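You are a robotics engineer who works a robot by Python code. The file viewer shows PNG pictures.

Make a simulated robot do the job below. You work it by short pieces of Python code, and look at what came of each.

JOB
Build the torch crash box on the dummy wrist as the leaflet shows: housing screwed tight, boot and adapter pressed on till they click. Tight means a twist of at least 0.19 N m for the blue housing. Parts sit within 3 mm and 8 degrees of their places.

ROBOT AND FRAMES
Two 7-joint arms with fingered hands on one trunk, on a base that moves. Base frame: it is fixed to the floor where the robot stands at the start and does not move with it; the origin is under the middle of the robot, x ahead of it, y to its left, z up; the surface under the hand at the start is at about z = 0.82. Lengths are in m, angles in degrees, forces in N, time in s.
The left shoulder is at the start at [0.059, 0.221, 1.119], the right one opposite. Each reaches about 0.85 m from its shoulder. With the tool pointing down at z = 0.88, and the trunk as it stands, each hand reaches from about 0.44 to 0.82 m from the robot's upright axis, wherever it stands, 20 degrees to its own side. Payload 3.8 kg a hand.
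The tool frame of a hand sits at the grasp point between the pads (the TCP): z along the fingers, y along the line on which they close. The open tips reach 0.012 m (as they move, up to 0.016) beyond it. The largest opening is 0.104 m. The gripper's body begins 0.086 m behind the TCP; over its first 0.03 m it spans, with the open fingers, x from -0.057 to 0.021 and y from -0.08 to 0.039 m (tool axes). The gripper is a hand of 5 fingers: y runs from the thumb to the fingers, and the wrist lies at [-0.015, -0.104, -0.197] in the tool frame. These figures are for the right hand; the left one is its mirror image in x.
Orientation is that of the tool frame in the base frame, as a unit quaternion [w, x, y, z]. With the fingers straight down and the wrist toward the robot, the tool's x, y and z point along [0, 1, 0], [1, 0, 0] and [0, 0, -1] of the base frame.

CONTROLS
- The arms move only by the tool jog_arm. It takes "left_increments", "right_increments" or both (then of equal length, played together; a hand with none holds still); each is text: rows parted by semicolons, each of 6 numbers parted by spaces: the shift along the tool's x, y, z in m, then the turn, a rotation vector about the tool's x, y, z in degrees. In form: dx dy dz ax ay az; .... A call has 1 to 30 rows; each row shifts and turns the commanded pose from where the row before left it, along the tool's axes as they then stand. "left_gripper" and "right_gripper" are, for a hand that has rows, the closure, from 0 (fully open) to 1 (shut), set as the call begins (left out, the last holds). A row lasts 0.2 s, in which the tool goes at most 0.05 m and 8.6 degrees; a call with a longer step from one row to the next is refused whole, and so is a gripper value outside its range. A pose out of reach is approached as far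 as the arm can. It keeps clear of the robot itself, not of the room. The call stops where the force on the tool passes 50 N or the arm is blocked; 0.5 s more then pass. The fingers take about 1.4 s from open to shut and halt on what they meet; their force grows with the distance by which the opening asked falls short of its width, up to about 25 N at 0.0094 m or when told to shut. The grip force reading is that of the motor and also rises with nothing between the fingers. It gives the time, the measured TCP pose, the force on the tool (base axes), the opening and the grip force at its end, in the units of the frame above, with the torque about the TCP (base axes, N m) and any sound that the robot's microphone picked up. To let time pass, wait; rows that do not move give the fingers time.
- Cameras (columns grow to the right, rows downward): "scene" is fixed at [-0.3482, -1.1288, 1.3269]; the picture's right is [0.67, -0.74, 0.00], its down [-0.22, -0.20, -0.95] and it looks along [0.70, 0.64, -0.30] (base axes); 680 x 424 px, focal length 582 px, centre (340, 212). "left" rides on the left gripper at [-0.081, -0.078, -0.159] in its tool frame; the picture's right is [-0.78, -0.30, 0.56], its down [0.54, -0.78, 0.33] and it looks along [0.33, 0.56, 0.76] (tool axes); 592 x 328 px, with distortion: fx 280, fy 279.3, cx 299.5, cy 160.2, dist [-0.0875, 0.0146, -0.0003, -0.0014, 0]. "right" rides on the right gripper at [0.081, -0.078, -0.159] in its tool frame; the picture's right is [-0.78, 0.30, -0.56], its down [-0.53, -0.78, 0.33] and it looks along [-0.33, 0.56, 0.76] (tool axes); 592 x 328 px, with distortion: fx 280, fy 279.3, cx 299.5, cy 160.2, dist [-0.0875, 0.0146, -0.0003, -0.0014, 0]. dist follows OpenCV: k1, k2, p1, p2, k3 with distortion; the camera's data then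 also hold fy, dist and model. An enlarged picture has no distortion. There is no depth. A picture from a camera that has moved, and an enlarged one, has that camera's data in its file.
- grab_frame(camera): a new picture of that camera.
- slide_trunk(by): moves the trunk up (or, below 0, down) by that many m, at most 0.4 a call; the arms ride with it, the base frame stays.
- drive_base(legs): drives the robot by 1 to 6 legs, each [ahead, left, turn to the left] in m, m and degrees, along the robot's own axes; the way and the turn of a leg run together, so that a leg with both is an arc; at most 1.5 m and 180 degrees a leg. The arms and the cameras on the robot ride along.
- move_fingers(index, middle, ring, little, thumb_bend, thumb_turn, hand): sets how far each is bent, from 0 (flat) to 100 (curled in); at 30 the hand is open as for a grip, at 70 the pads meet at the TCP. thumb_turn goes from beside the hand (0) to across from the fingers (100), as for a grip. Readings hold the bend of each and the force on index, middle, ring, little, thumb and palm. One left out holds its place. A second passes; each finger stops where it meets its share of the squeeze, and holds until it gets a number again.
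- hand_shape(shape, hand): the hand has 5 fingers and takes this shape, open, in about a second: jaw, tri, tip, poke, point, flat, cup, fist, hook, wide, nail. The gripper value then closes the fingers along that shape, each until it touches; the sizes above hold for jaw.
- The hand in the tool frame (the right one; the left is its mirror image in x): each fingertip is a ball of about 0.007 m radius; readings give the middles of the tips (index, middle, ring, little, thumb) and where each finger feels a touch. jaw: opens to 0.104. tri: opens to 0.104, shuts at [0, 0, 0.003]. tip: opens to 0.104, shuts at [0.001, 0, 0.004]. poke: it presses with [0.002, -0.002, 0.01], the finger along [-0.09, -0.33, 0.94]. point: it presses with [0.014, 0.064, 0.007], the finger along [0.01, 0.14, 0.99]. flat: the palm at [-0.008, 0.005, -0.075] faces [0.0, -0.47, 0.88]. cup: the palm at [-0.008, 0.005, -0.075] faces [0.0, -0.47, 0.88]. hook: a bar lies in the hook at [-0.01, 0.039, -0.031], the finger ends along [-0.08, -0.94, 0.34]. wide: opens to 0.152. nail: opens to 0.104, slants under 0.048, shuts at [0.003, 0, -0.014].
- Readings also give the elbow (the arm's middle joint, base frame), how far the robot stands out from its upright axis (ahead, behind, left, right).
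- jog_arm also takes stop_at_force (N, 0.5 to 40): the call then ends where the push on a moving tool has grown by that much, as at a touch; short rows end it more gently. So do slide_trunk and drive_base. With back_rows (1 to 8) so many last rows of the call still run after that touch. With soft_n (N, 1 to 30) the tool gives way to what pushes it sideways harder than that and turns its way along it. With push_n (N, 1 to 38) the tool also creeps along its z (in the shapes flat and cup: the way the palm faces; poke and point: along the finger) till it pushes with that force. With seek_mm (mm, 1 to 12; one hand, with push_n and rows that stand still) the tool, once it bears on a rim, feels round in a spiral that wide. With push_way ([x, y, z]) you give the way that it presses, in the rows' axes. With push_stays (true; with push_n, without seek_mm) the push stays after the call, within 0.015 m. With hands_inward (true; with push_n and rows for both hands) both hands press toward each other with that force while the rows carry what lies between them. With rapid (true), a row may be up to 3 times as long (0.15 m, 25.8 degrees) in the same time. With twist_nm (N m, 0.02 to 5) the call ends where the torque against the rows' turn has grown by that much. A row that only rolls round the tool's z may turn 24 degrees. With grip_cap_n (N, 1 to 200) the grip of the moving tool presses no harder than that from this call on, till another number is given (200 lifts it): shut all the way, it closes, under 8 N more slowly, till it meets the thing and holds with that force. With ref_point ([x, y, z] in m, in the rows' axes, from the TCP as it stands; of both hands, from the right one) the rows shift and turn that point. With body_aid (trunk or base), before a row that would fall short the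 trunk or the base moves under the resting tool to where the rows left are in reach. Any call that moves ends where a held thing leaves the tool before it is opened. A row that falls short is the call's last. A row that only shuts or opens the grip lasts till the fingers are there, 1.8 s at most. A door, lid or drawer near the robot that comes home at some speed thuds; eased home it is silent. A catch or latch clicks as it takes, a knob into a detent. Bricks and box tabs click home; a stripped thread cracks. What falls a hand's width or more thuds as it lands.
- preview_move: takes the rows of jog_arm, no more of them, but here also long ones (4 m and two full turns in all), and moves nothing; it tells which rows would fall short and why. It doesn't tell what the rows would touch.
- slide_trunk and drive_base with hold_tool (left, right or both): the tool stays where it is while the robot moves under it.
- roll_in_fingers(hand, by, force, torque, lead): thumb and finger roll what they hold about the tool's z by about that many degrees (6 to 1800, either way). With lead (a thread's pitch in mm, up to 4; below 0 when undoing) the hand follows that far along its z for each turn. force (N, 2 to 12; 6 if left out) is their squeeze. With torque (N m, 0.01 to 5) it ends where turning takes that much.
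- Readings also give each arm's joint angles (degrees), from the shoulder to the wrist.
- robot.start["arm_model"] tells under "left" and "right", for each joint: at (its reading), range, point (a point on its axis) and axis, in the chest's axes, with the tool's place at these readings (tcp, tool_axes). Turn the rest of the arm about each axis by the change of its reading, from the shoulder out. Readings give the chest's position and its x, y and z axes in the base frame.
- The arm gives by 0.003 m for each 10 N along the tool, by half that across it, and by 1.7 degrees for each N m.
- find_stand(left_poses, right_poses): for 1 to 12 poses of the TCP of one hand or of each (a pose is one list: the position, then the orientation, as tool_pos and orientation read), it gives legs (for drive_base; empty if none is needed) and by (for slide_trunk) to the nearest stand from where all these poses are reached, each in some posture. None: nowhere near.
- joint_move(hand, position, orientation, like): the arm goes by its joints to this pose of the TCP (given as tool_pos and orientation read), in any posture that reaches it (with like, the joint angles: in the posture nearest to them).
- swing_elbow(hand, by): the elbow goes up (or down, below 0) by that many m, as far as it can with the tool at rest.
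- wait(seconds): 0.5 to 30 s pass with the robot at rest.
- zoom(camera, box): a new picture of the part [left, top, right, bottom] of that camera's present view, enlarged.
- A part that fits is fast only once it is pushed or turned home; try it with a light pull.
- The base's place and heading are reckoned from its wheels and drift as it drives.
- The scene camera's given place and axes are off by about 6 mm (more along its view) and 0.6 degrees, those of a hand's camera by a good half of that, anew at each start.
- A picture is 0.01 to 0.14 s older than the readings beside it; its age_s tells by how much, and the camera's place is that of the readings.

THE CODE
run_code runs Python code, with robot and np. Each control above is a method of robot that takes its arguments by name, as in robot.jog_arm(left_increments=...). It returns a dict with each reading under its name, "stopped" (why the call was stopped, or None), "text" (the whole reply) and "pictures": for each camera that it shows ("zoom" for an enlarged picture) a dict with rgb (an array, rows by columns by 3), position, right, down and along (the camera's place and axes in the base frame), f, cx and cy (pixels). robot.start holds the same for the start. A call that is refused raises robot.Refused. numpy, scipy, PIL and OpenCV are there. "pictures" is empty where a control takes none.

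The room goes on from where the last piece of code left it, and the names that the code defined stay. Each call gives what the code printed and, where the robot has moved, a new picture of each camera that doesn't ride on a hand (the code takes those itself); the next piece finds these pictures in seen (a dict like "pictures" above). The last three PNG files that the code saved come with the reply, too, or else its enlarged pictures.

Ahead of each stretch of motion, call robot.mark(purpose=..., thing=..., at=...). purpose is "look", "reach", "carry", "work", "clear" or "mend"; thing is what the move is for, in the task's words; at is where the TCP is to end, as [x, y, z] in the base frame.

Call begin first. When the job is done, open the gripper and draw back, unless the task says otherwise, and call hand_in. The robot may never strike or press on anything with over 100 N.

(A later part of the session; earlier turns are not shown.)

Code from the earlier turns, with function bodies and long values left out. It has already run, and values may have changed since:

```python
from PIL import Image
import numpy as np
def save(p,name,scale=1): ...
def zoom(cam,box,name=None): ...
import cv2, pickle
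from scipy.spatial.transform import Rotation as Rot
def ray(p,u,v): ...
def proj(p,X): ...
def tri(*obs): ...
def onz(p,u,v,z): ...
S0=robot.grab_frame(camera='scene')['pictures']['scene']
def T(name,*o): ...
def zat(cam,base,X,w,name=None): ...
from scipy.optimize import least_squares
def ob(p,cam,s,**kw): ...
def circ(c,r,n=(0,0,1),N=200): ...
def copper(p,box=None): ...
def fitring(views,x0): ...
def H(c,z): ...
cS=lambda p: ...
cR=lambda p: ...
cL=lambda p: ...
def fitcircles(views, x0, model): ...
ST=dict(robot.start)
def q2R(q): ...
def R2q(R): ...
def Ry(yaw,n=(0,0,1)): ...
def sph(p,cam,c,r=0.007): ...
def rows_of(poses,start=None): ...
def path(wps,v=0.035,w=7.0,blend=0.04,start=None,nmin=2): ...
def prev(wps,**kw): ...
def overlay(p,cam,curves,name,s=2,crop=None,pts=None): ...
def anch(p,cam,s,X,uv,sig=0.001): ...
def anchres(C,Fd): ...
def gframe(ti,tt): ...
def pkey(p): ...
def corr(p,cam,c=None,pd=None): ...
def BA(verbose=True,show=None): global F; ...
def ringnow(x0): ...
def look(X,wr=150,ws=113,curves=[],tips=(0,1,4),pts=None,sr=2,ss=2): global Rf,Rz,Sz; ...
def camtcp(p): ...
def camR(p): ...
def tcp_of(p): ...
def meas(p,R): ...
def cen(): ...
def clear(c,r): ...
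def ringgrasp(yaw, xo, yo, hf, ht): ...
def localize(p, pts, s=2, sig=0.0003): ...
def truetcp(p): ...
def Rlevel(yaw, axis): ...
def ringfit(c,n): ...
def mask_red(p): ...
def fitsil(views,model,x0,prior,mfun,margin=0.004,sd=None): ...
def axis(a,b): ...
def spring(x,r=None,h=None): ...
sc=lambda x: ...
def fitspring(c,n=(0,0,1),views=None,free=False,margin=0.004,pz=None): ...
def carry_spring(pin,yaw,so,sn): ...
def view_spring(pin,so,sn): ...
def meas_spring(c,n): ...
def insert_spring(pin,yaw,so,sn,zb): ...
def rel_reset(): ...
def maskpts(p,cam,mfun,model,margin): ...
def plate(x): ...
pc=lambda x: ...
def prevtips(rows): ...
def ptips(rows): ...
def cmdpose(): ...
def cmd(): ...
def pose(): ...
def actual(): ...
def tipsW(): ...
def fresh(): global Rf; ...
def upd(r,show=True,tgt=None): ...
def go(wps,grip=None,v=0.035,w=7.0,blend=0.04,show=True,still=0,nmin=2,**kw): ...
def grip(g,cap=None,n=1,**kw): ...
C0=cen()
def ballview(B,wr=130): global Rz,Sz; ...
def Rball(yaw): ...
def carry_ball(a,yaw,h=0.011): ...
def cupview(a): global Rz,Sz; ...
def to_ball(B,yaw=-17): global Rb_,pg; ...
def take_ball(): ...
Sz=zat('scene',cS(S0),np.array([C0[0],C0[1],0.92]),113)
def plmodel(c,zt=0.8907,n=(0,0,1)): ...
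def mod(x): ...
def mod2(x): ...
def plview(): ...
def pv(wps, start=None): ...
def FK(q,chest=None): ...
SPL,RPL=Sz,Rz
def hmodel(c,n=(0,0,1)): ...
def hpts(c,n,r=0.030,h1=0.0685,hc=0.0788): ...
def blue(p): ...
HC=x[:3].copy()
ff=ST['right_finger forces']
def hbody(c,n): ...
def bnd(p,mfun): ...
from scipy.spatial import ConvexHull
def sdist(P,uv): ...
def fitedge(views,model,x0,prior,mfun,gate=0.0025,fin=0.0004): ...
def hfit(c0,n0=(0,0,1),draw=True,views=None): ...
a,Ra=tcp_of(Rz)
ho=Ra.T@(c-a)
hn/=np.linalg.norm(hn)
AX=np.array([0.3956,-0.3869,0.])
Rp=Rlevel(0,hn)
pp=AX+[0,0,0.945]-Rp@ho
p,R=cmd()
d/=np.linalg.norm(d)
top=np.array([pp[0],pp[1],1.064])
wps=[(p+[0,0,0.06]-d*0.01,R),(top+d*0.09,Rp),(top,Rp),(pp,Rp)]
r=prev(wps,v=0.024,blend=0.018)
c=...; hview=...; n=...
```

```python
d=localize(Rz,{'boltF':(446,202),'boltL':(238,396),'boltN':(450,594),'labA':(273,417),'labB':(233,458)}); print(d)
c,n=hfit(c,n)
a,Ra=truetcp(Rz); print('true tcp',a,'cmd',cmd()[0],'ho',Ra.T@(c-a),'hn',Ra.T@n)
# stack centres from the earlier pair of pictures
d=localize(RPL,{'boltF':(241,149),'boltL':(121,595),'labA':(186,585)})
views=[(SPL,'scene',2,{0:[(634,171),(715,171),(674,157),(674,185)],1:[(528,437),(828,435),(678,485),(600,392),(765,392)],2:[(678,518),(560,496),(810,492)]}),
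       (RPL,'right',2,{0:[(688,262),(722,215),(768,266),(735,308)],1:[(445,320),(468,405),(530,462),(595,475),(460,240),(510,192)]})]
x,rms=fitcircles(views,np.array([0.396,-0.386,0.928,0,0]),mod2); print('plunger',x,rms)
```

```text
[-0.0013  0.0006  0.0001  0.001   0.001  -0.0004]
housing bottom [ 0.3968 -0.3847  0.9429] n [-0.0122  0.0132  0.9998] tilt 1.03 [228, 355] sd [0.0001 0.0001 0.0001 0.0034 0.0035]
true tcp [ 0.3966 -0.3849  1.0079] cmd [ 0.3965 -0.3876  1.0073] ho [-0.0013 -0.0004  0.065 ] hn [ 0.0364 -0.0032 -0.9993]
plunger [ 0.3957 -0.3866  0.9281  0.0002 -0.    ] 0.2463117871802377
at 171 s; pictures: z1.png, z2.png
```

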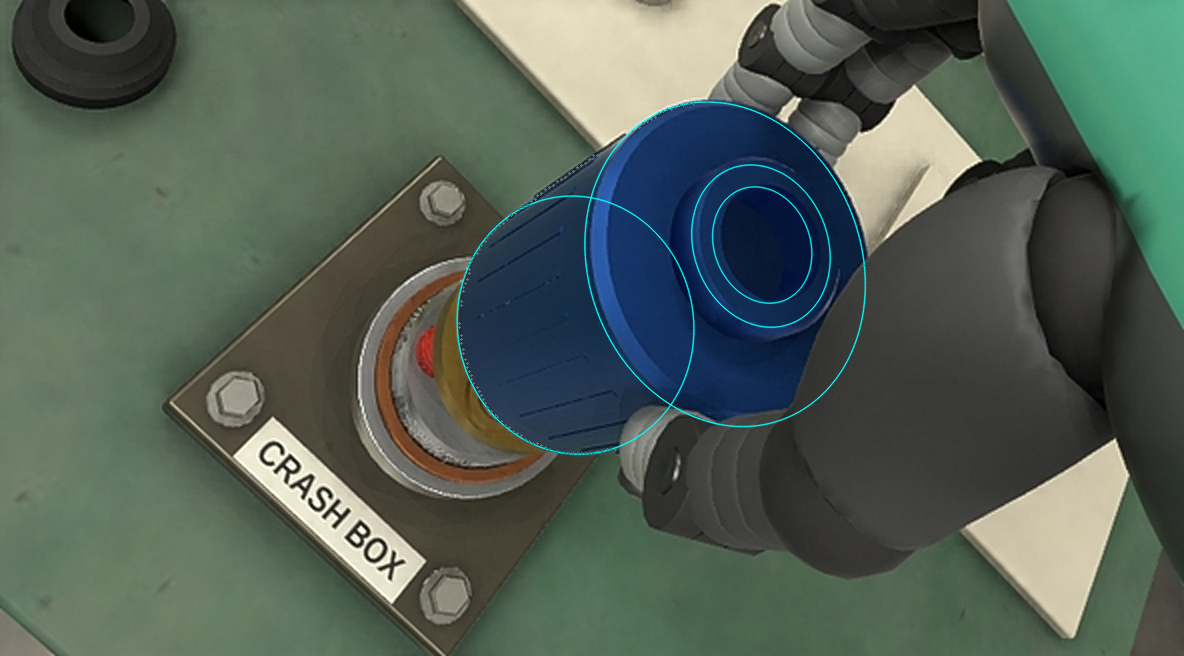

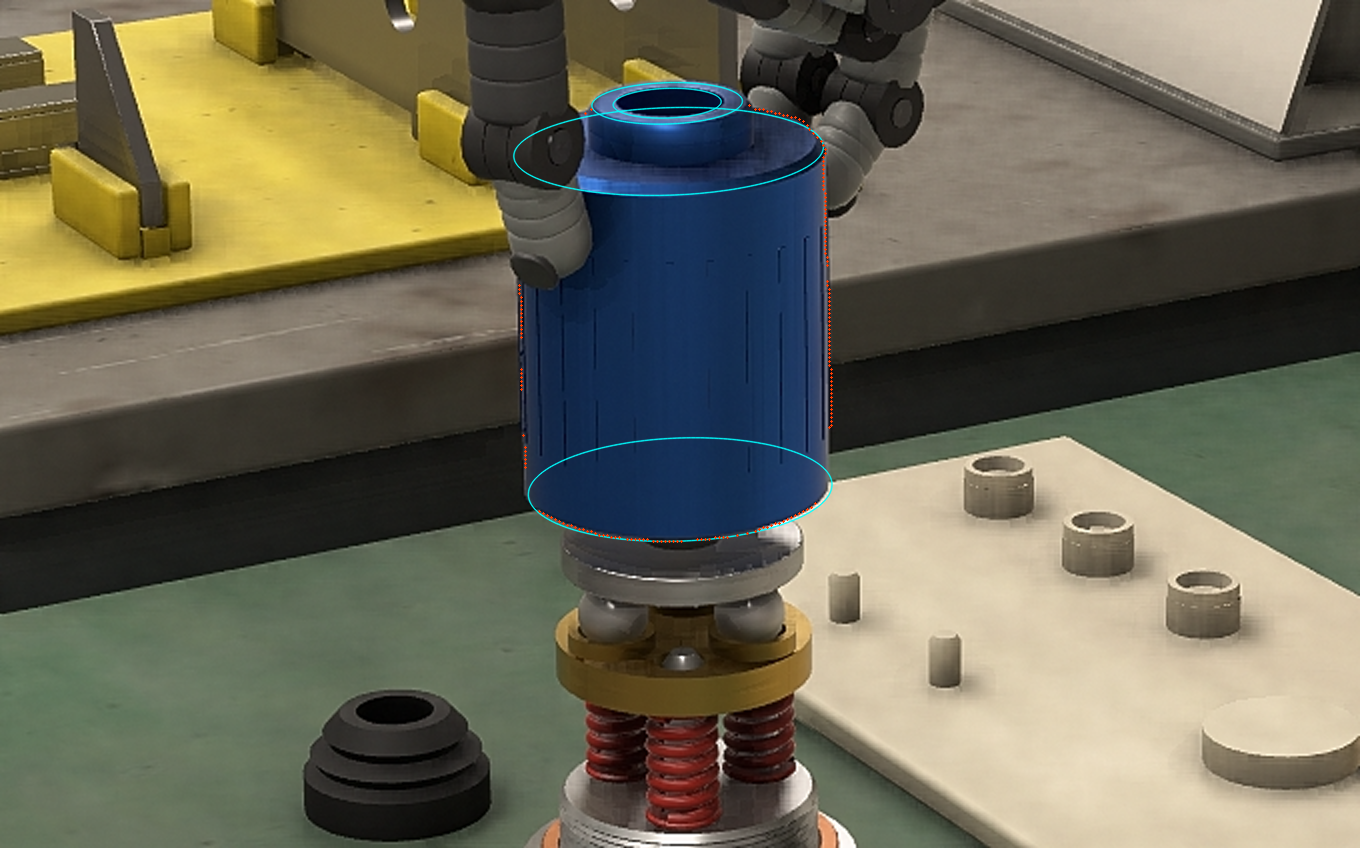

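```python
from scipy.ndimage import map_coordinates, gaussian_filter
def hcont(q,c,n):
    # visible model edge points: (3D point function params) bottom arc, two side lines, hole rim, upper edge
    n=np.array(n,float); n/=np.linalg.norm(n); c=np.array(c,float)
    v=q['position']-c; v-=n*(v@n); D=np.linalg.norm(v); e1=v/D; e2=np.cross(n,e1); r=0.0299; ta=np.arccos(r/D)
    P=lambda h,rad,a: c+n*h+rad*(np.cos(a)*e1+np.sin(a)*e2)
    segs=[np.array([P(0,r,a) for a in np.linspace(-ta*0.93,ta*0.93,50)])]
    for s in (-1,1):
        segs.append(np.array([P(h,r,s*ta) for h in np.linspace(0.003,0.009,6)]))
        segs.append(np.array([P(h,r+0.0003,s*ta) for h in np.linspace(0.016,0.05,14)]))
        segs.append(np.array([P(h,r,s*ta) for h in np.linspace(0.06,0.067,6)]))
    segs.append(np.array([P(0.079,0.0104,a) for a in np.linspace(-np.pi,np.pi,41)[:-1]]))
    return segs
def hfit2(c0,n0,views=None,draw=True,hole=True):
    views=views or [(Rz,'right'),(Sz,'scene')]; x=np.array([c0[0],c0[1],c0[2],n0[0],n0[1]],float); x0=x.copy()
    IM=[gaussian_filter(p['rgb'].astype(float),(0.7,0.7,0)) for p,_ in views]; BM=[blue(p) for p,_ in views]; Q=[corr(p,cam) for p,cam in views]
    def pts(q,x):
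        S=hcont(q,x[:3],(x[3],x[4],1)); S=S if hole else S[:-1]; U=[proj(q,s) for s in S]; T=[np.gradient(u,axis=0) for u in U]
        U=np.concatenate(U); T=np.concatenate(T); T/=np.linalg.norm(T,axis=1)[:,None]; N=np.stack([T[:,1],-T[:,0]],1)
        cen=proj(q,x[:3]+[0,0,0.03]); N*=np.sign(((U-cen)*N).sum(1))[:,None]
        isH=np.zeros(len(U),bool); 
        if hole: isH[-40:]=True
        return U,N,isH
    for rng in (0.0016,0.001,0.0007):
        OB=[]
        for q,im,bm in zip(Q,IM,BM):
            k=np.linalg.norm(x[:3]-q['position'])/q['f']; U,N,isH=pts(q,x); t=np.arange(-rng/k,rng/k,0.25); W=[];E=[]
            for u,nn,ih in zip(U,N,isH):
                s=u+t[:,None]*nn-0.5; pr=np.stack([map_coordinates(im[...,j],[s[:,1],s[:,0]],order=1,mode='nearest') for j in range(3)],1)
                g=np.linalg.norm(np.gradient(pr,axis=0),axis=1)*4; i=np.argmax(g); e=u+t[i]*nn
                ii=np.clip((e-nn*0.0012/k).astype(int),0,[bm.shape[1]-1,bm.shape[0]-1]); oo=np.clip((e+nn*0.0012/k).astype(int),0,[bm.shape[1]-1,bm.shape[0]-1])
                ok=g[i]>(3 if ih else 6) and 0<i<len(t)-1 and bm[ii[1],ii[0]] and (bm[oo[1],oo[0]]==ih)
                W.append(float(ok)); E.append(e)
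            OB.append((np.array(E),np.array(W),N,k))
        def res(x): return np.concatenate([((pts(q,x)[0]-E)*N).sum(1)*W*k/0.0002 for q,(E,W,N,k) in zip(Q,OB)]+[(x-x0)/np.array([.004]*3+[.05]*2)])
        s=least_squares(res,x,x_scale=[.001]*3+[.01]*2,loss='cauchy',f_scale=1.0); x=s.x
    n=np.array([x[3],x[4],1]); n/=np.linalg.norm(n); c=x[:3]
    print('bottom z %.4f'%c[2],'off mm bottom',np.round((c-AX)[:2]*1000,2),'top',np.round((c+n*0.079-AX)[:2]*1000,2),'tilt %.2f'%np.degrees(np.arccos(n[2])),[int(o[1].sum()) for o in OB])
    if draw:
        for (p,cam),(E,W,N,k),nm in zip(views,OB,('z1.png','z2.png')):
            im=overlay(p,cam,[circ(c+n*h,r,n) for h,r in ((0,0.0299),(0.0695,0.0299),(0.079,0.0104))],None)
            for u,v in E[W>0]: cv2.circle(im,(int(u*2),int(v*2)),2,(255,60,0),-1)
            Image.fromarray(im).save(nm)
    return c,n
def autoloc(p,keys=('boltF','boltL','boltN')):
    # bolt heads: centre of the light blob near the predicted place
    q=corr(p,'right'); out={}
    for k_ in keys:
        u=proj(q,F[k_]); kk=np.linalg.norm(F[k_]-q['position'])/q['f']; print(k_,np.round(u*2))
c,n=hfit2(c,(0,0.003,1),draw=False)
a,Ra=truetcp(Rz); ho=Ra.T@(c-a); hn=Ra.T@n; print(ho,hn)
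p,R=cmd(); tgt=AX+[0,0,0.937]-R@ho; print(tgt-p)
go([(tgt,R)],v=0.0018)
c,n=hview()
```

```text
bottom z 0.9436 off mm bottom [0.73 2.62] top [0.74 2.38] tilt 0.17 [105, 124]
[-0.0008 -0.0008  0.0643] [ 0.0202  0.0093 -0.9998]
[-0.0005  0.0002 -0.006 ]
t 172.5 stop None cmd [ 0.396  -0.3873  1.0013] err [ 0.8 -0.3 -0.6] yaw -0.0 z [0.007 0.023] F [0.1, -0.5, -0.8] T [0.0, 0.01, 0.0] w 0.0522 ff [4.9, 4.3, 0.0, 0.0, 9.3, 0.0] J [101.6, 110.3, -76.5, 132.3, 86.1, -66.8, 24.8]
  >> ['roll: [70.0, -130.0]'] [[0.0072, 0.0291, 0.0043], [-0.0072, 0.0278, 0.0038], None, None, [0.0005, -0.0298, 0.0034]]
at 173 s; pictures: scene, z1.png, z2.png
```

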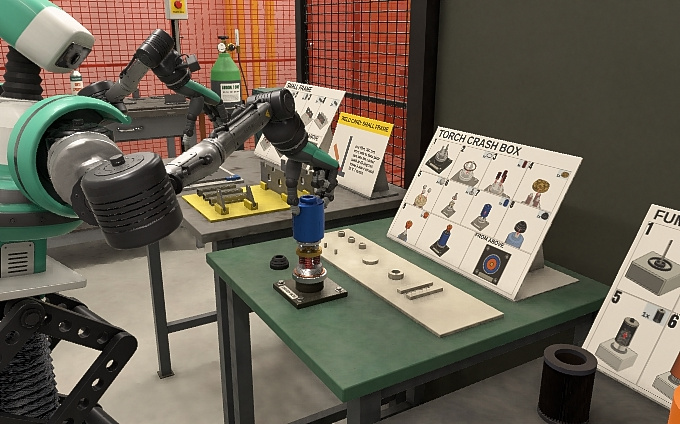

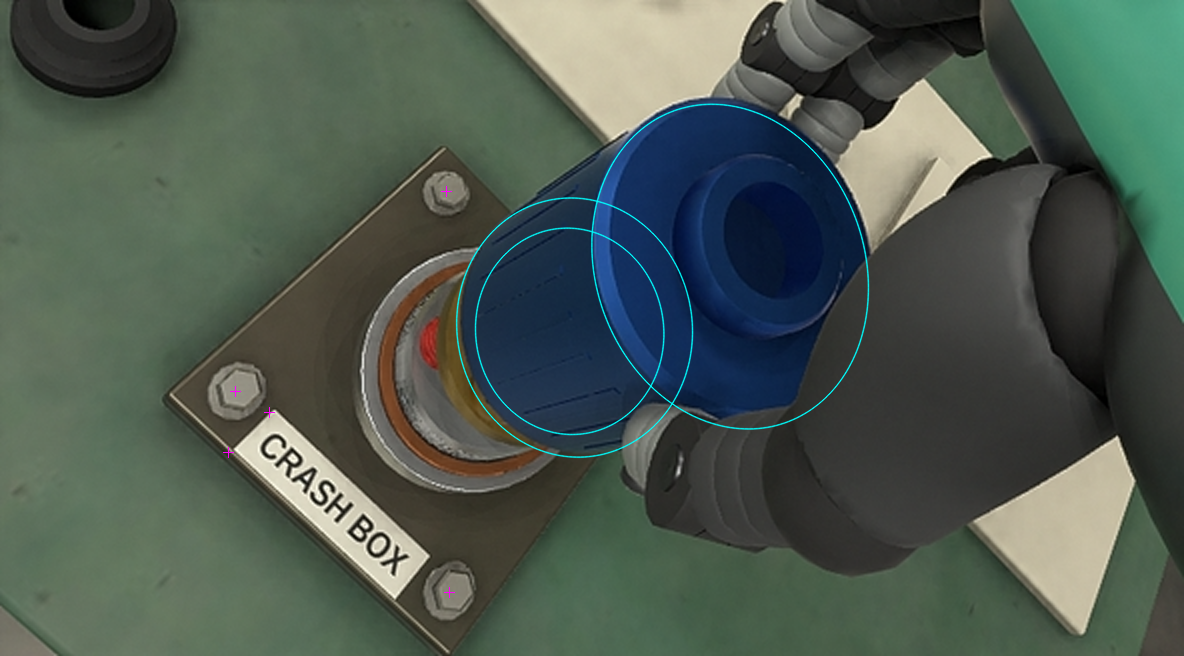

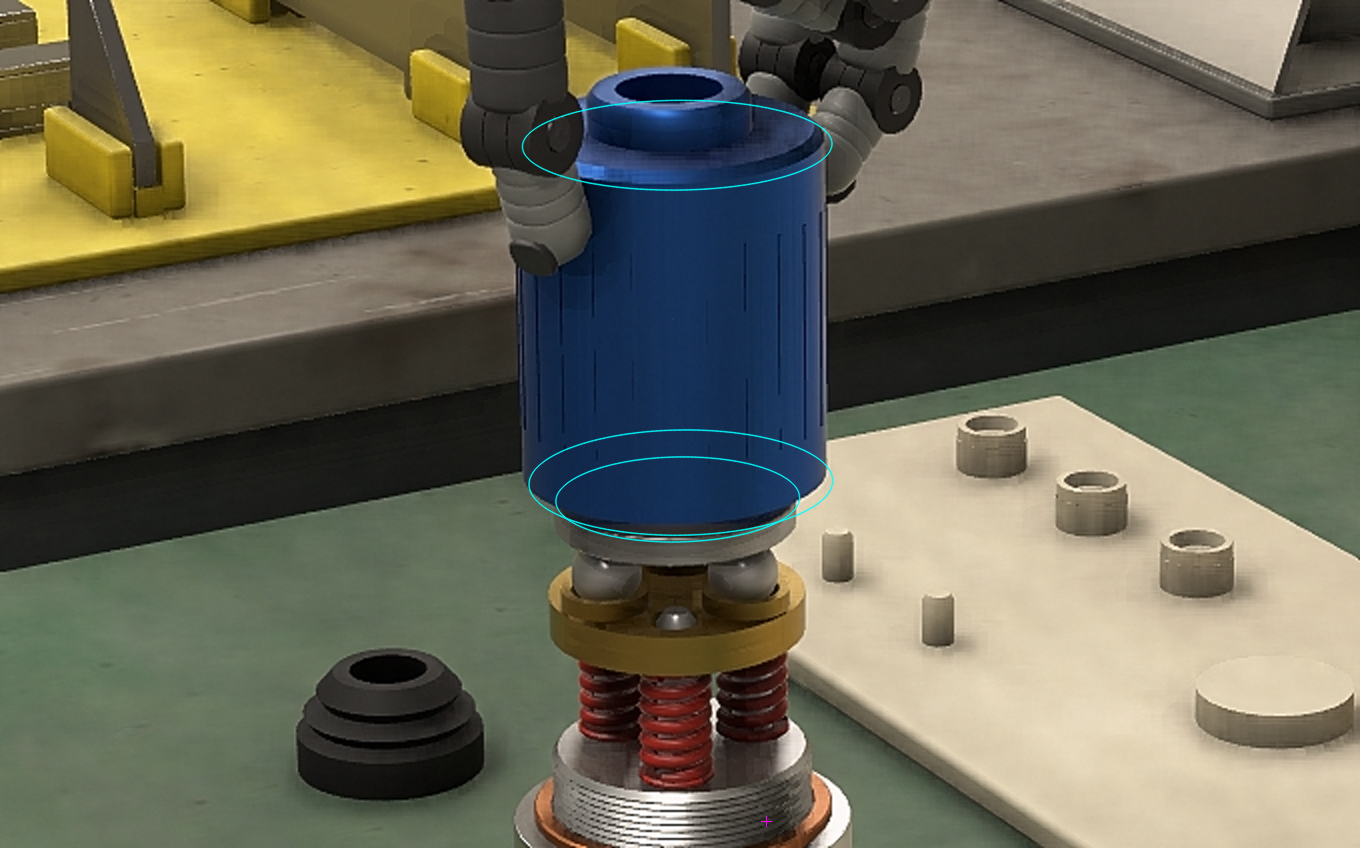

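```python
d=localize(Rz,{'boltF':(450,191),'boltL':(240,388),'boltN':(455,588),'labA':(276,409),'labB':(235,450)}); print(d)
c,n=hfit2(c+[0,0.001,0.0015],n)
a,Ra=truetcp(Rz); print(a-cmd()[0],Ra.T@(c-a),Ra.T@n)
```

```text
[-0.0012  0.0007  0.0005  0.0011  0.001  -0.001 ]
bottom z 0.9384 off mm bottom [0.45 1.05] top [0.62 0.84] tilt 0.19 [116, 107]
[0.0005 0.0007 0.0007] [-0.0007 -0.0009  0.0636] [ 0.0215  0.0084 -0.9997]
at 173 s; pictures: z1.png, z2.png
```

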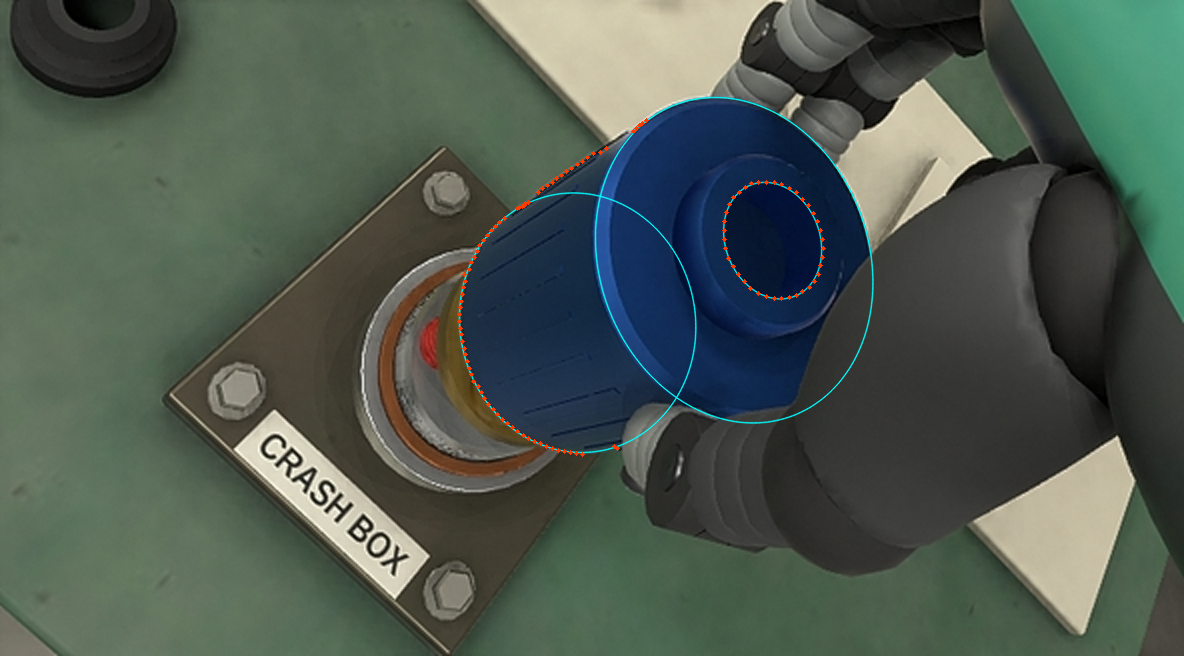

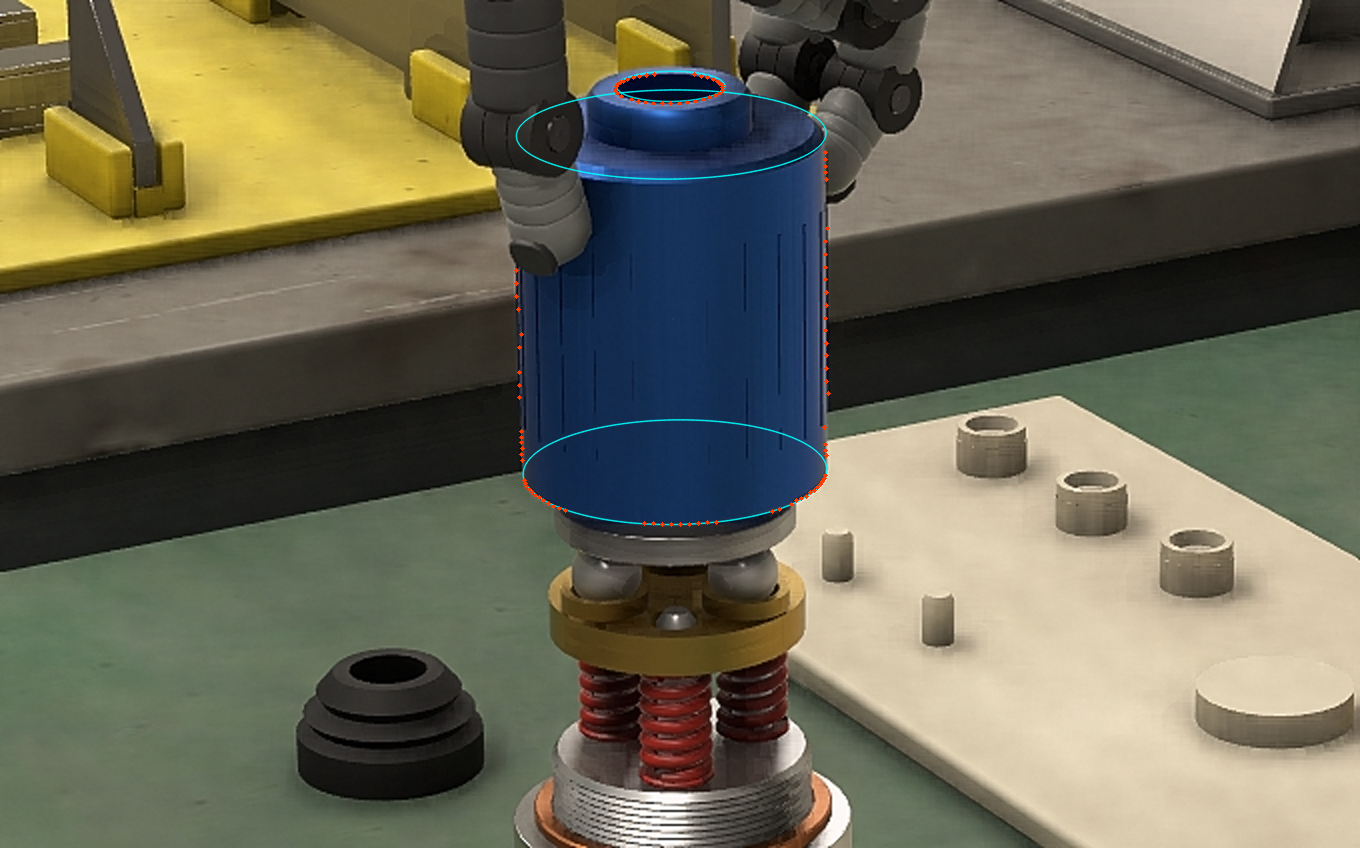

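```python
ho=np.array([-0.0007,-0.0009,0.0637]); hn=np.array([0.021,0.0088,-0.9997])
p,R=cmd(); dxy=np.array([-0.0003,-0.0006,0])
zs=np.cumsum([0.001,0.0015,0.002,0.002,0.0025,0.003,0.003,0.0025,0.002,0.002,0.002,0.002,0.0025,0.003,0.003,0.003,0.003,0.003,0.003,0.003,0.002,0.001])
ps=[(p+dxy*min(1,(i+1)/2)-[0,0,z],R) for i,z in enumerate(zs)]; print(zs[-1])
upd(robot.jog_arm(right_increments=rows_of(ps),stop_at_force=3),True,ps[-1])
c,n=hview(wr=330)
```

```text
0.05200000000000002
t 177.5 stop None cmd [ 0.3957 -0.3879  0.9493] err [ 1.   0.5 -0. ] yaw 0.0 z [0.008 0.022] F [0.4, 0.1, -1.2] T [0.01, -0.05, -0.01] w 0.0522 ff [4.9, 4.5, 0.0, 0.0, 9.2, 0.0] J [96.7, 112.3, -82.5, 134.1, 79.7, -57.6, 26.3]
  >> ['roll: [80.0, -200.0]'] [[0.0079, 0.0285, 0.0042], [-0.0075, 0.0279, 0.004], None, None, [-0.0007, -0.03, 0.0025]]
at 177 s; pictures: scene, z1.png, z2.png
```

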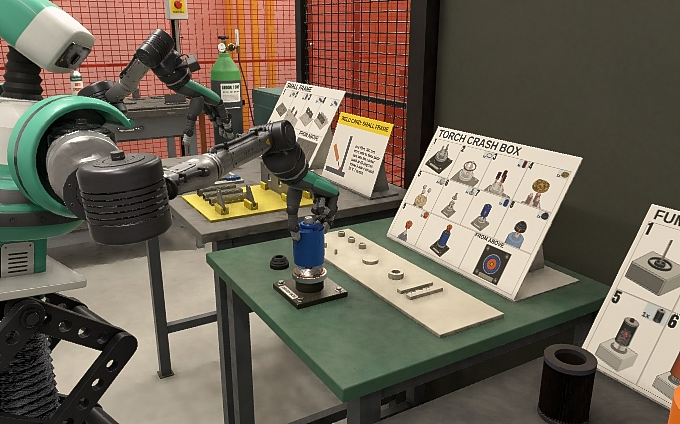

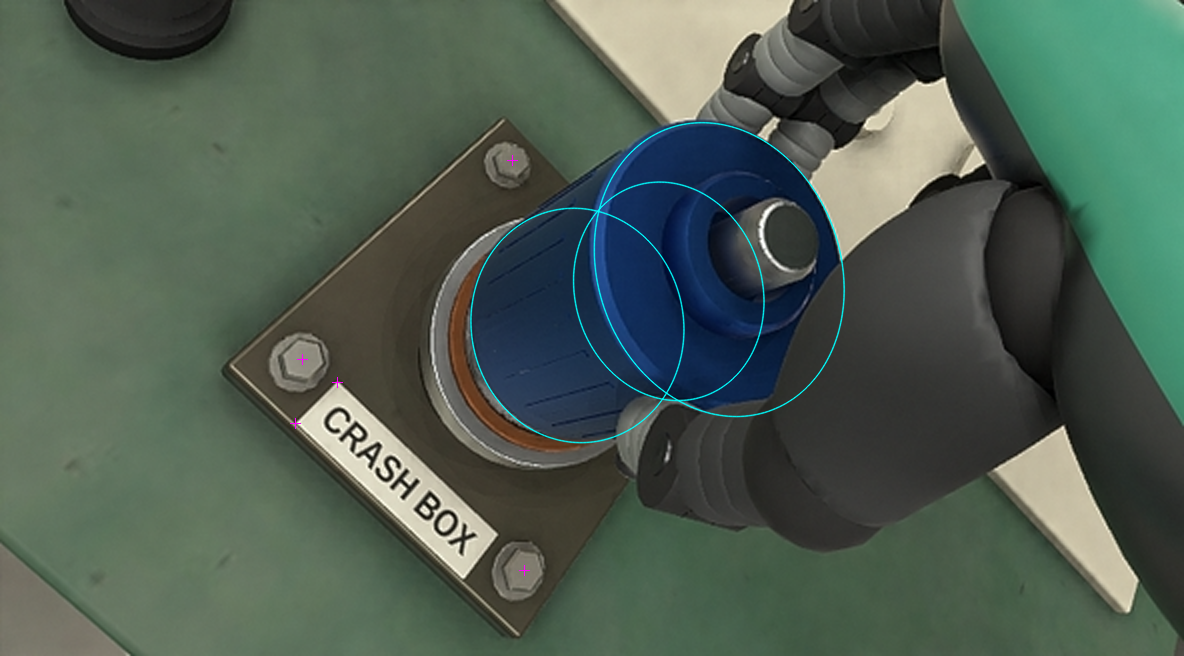

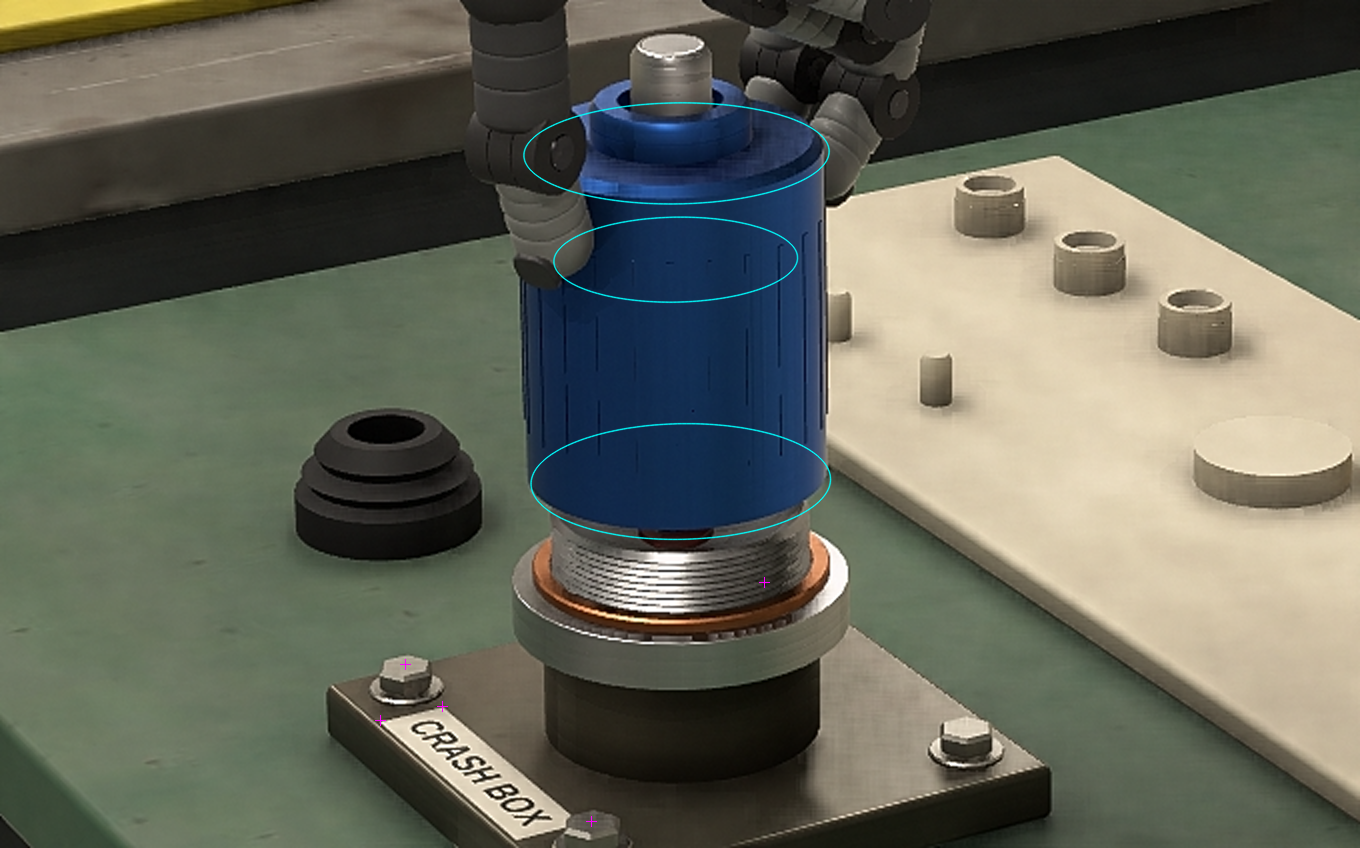

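```python
d=localize(Rz,{'boltF':(510,161),'boltL':(302,359),'boltN':(523,568),'labA':(338,381),'labB':(297,423)}); print(d)
c,n=hfit2(c+[0,0.0005,0.001],n)
a,Ra=truetcp(Rz); print(a-cmd()[0],Ra.T@(c-a),Ra.T@n, C0, AX)
```

```text
[-0.0005 -0.0001  0.0012 -0.      0.0001 -0.0013]
bottom z 0.8875 off mm bottom [0.29 0.8 ] top [0.05 0.89] tilt 0.19 [99, 108]
[0.0007 0.0011 0.0013] [-0.0007 -0.001   0.0631] [ 0.0234  0.0046 -0.9997] [ 0.3955 -0.3872  0.9157] [ 0.3956 -0.3869  0.    ]
at 177 s; pictures: z1.png, z2.png
```

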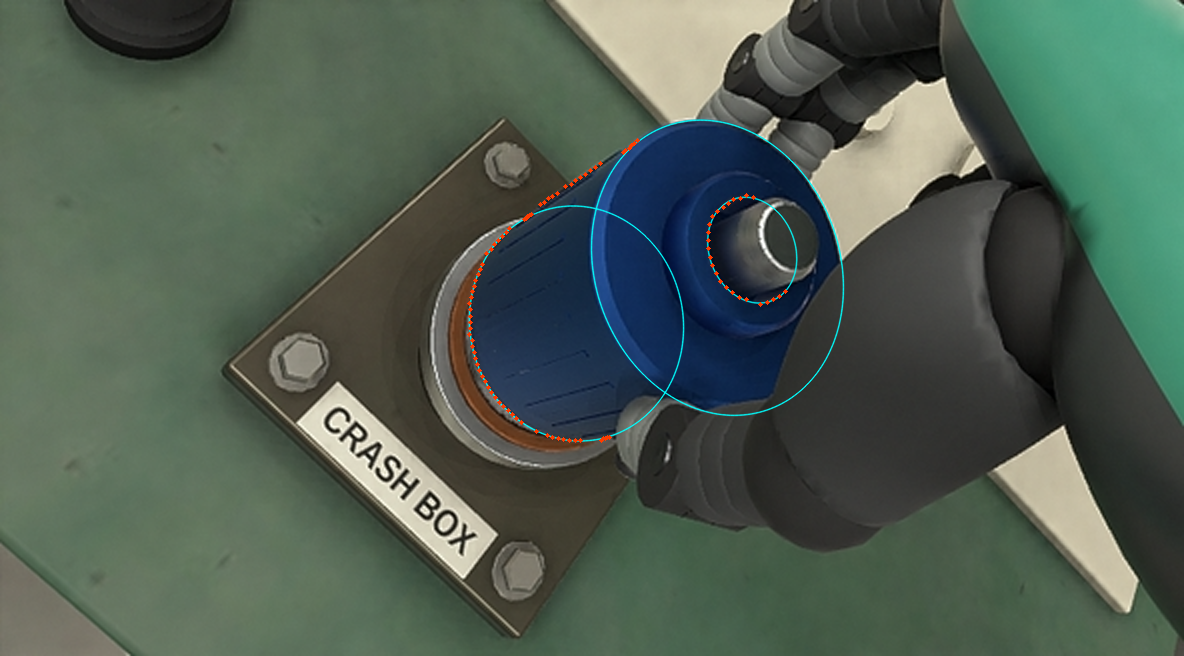

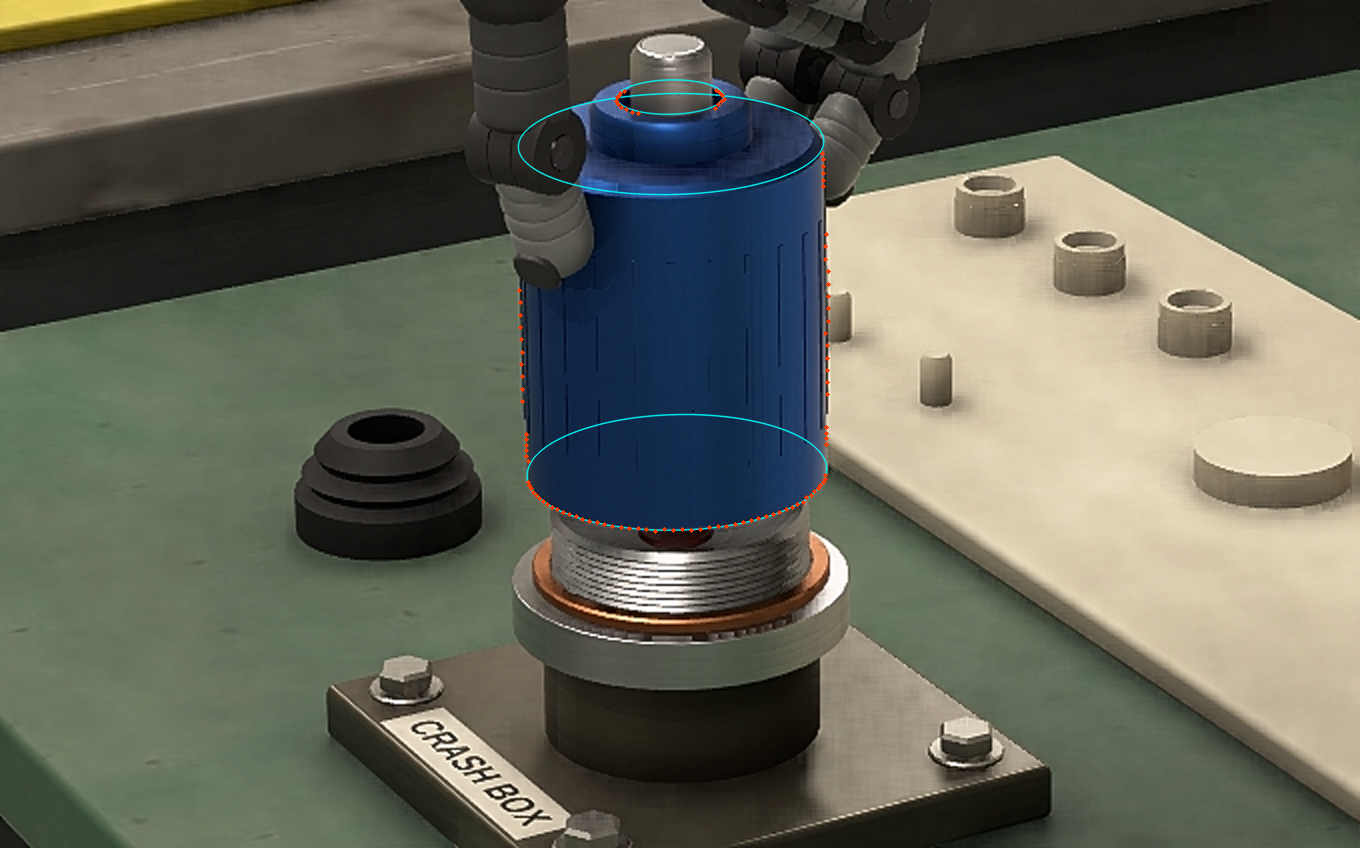

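```python
p,R=cmd(); dxy=np.array([-0.0002,-0.0008,0])
zs=np.cumsum([0.001,0.0015,0.0015,0.0012]+[0.001]*14)
ps=[(p+dxy*min(1,(i+1)/2)-[0,0,z],R) for i,z in enumerate(zs)]; print(zs[-1])
upd(robot.jog_arm(right_increments=rows_of(ps),stop_at_force=4),True,ps[-1])
c,n=hview(wr=330)
```

```text
0.01920000000000001
t 181.3 stop stopped in row 17 (right hand): the force on the tool changed by as much as was asked; the commanded pose now lies on the row's line, as far along as the tool got cmd [ 0.3967 -0.3882  0.9347] err [0.2 0.1 0.5] yaw 0.0 z [0.006 0.024] F [-0.4, 0.5, -0.4] T [-0.01, -0.03, 0.0] w 0.0519 ff [4.8, 4.4, 0.0, 0.1, 10.0, 0.1] J [95.1, 112.8, -82.7, 134.3, 78.8, -55.7, 26.6]
  >> ['roll: [80.0, -200.0]', "stopped in row 17 (right hand): the force on the tool changed by as much as was asked; the commanded pose now lies on the row's line, as far along as the tool got"] [[0.0075, 0.0291, 0.004], [-0.0064, 0.0262, 0.0025], None, None, [0.0006, -0.03, 0.0028]]
at 181 s; pictures: scene, z1.png, z2.png
```

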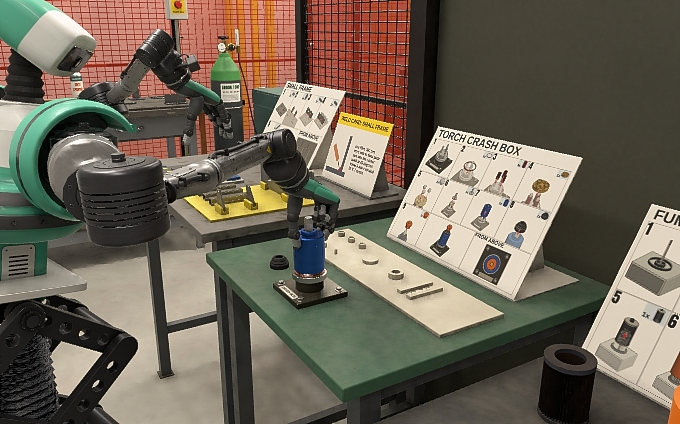

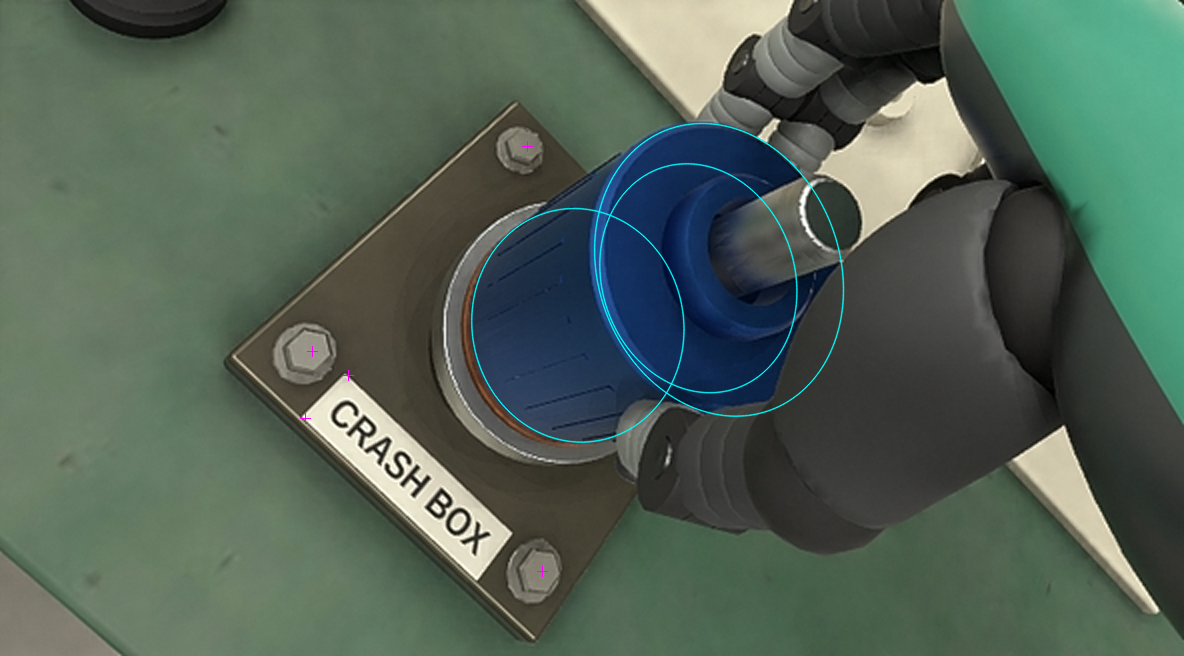

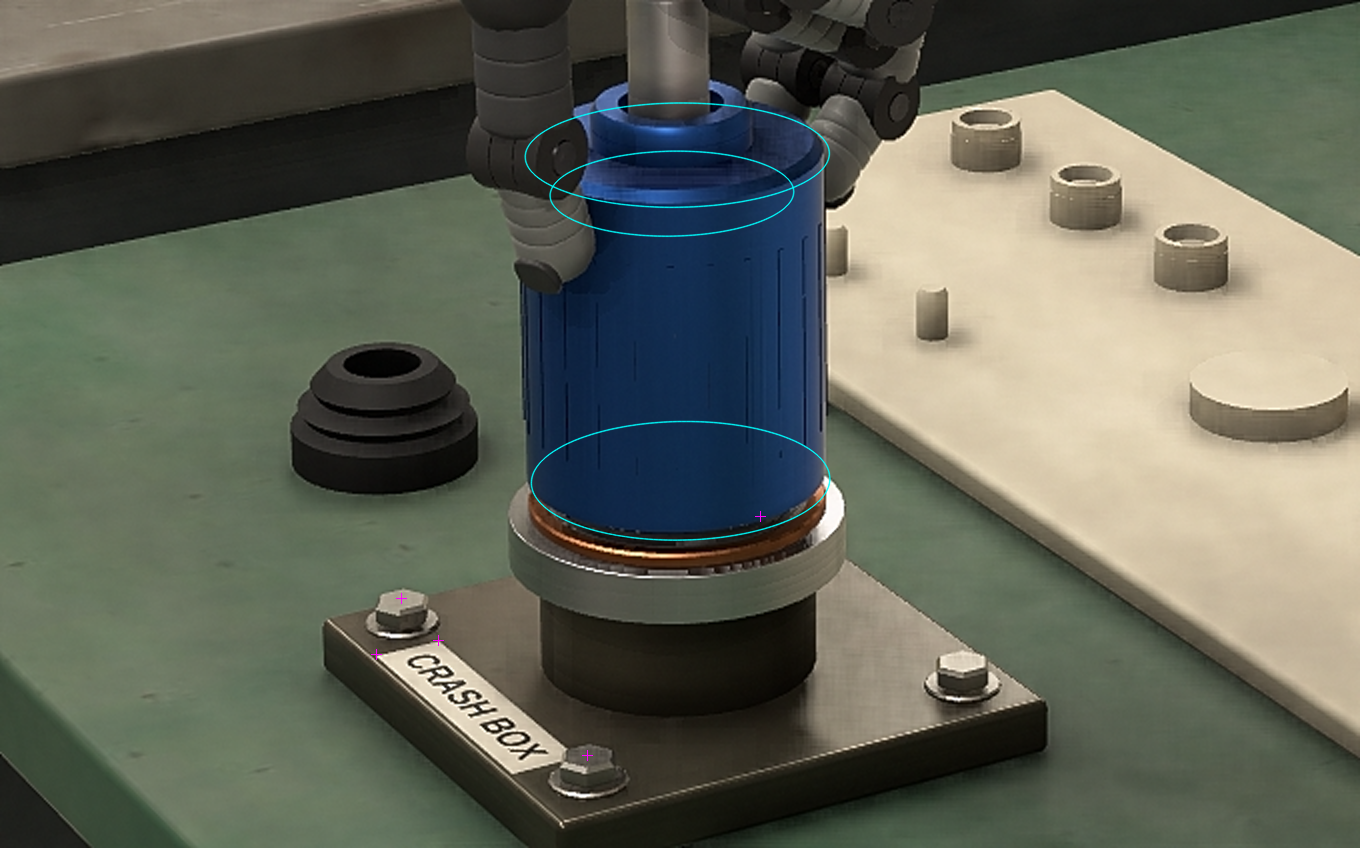

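```python
d=localize(Rz,{'boltF':(524,147),'boltL':(309,350),'boltN':(539,569),'labA':(347,373),'labB':(303,416)}); print(d)
c,n=hfit2(c+[0,0.0005,0.001],n,draw=False)
a,Ra=truetcp(Rz); print(a-cmd()[0],Ra.T@(c-a),Ra.T@n)
def gapview(nm='z1.png'):
    global Sg
    Sg=zat('scene',cS(S0),np.array([C0[0],C0[1],0.92]),113)
    im=overlay(Sg,'scene',[circ(AX+[0,0,0.9774],0.0063)],None,s=3); Image.fromarray(im[:,500:1540]).save(nm)
gapview()
```

```text
[-0.0003 -0.0006  0.0011 -0.0004 -0.      0.0001]
bottom z 0.8735 off mm bottom [-0.13 -0.27] top [-0.29 -0.39] tilt 0.15 [89, 103]
[0.     0.0004 0.0025] [-0.0009 -0.0017  0.0637] [ 0.0223  0.0043 -0.9997]
at 181 s; pictures: z1.png
```

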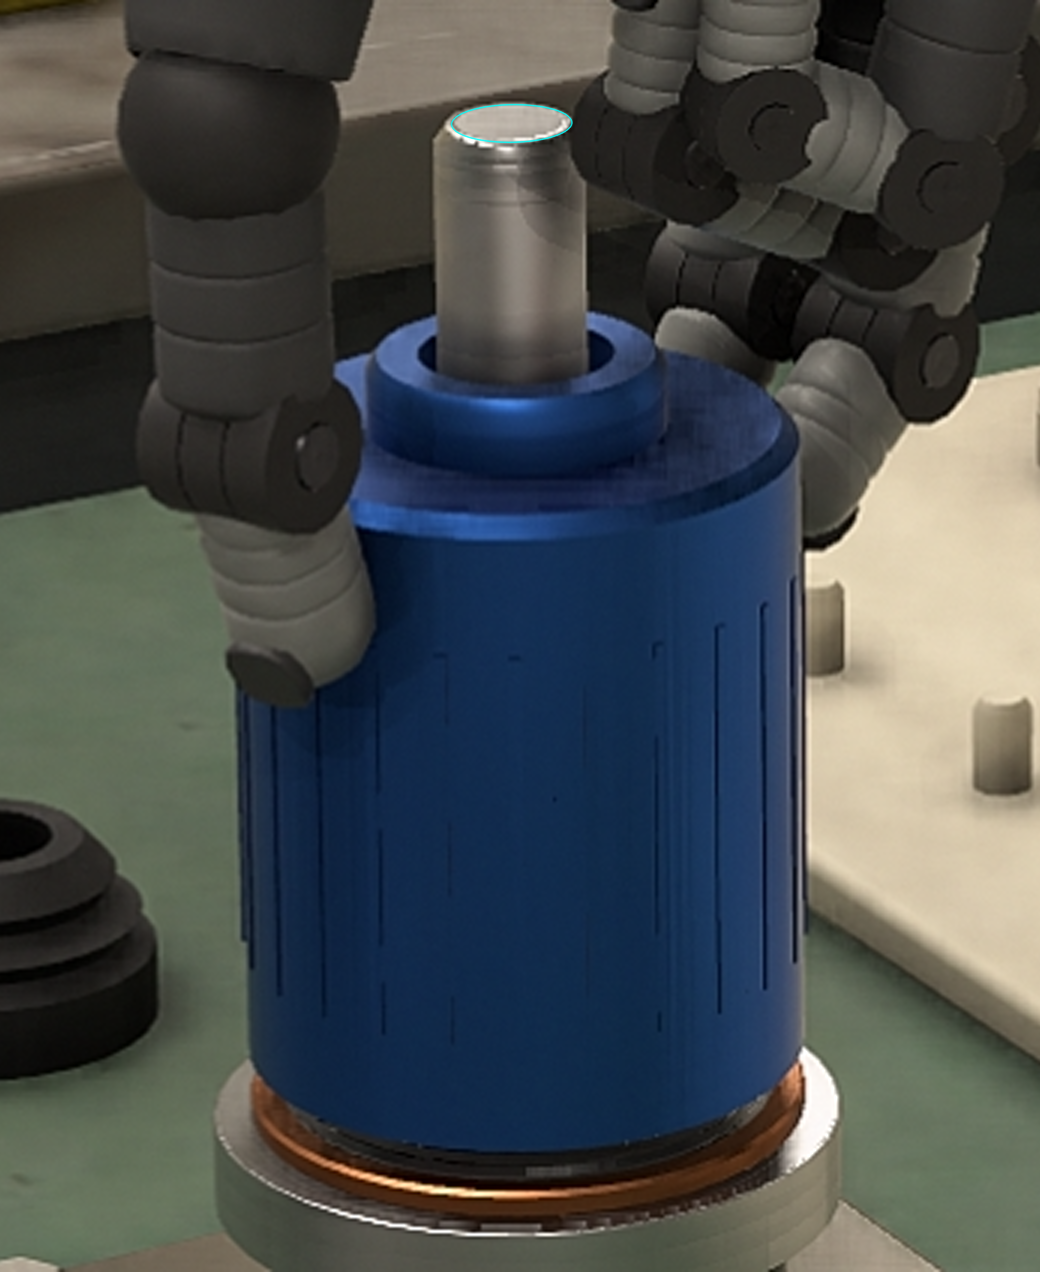

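```python
AX=np.array([0.3955,-0.3871,0.])
def about(p,R,deg):
    Q=Rot.from_euler('z',deg,degrees=True).as_matrix(); return AX+Q@(p-AX),Q@R
p,R=cmd()
robot.mark(purpose='work',thing='blue housing',at=[float(v) for v in p])
angs=np.cumsum([0,2,5,8,8,8,8,8,8,8,5,2])
ps=[about(p,R,-a_) for a_ in angs]
print(robot.preview_move(right_increments=rows_of(ps))['text'][:100])
upd(robot.jog_arm(right_increments=rows_of(ps),push_n=4,twist_nm=0.2),True,'lost')
gapview()
```

```text
every row is in reach
right fingertips at the last pose, as now bent (base frame): [[0.415, -0.417, 
t 184.1 stop None cmd [ 0.3954 -0.3889  0.9329] err [-1.2  0.6  2.2] yaw -69.9 z [0.022 0.003] F [-3.0, 1.5, 2.7] T [0.05, 0.03, 0.02] w 0.0519 ff [4.5, 3.4, 0.0, 0.0, 10.6, 0.0] J [89.8, 89.5, -76.4, 135.8, 57.2, -106.4, 110.8]
  >> ['roll: [10.0, -270.0]'] [[0.0088, 0.0275, 0.0029], [-0.0084, 0.0257, 0.002], None, None, [-0.0002, -0.0314, 0.0032]]
at 184 s; pictures: scene, z1.png
```

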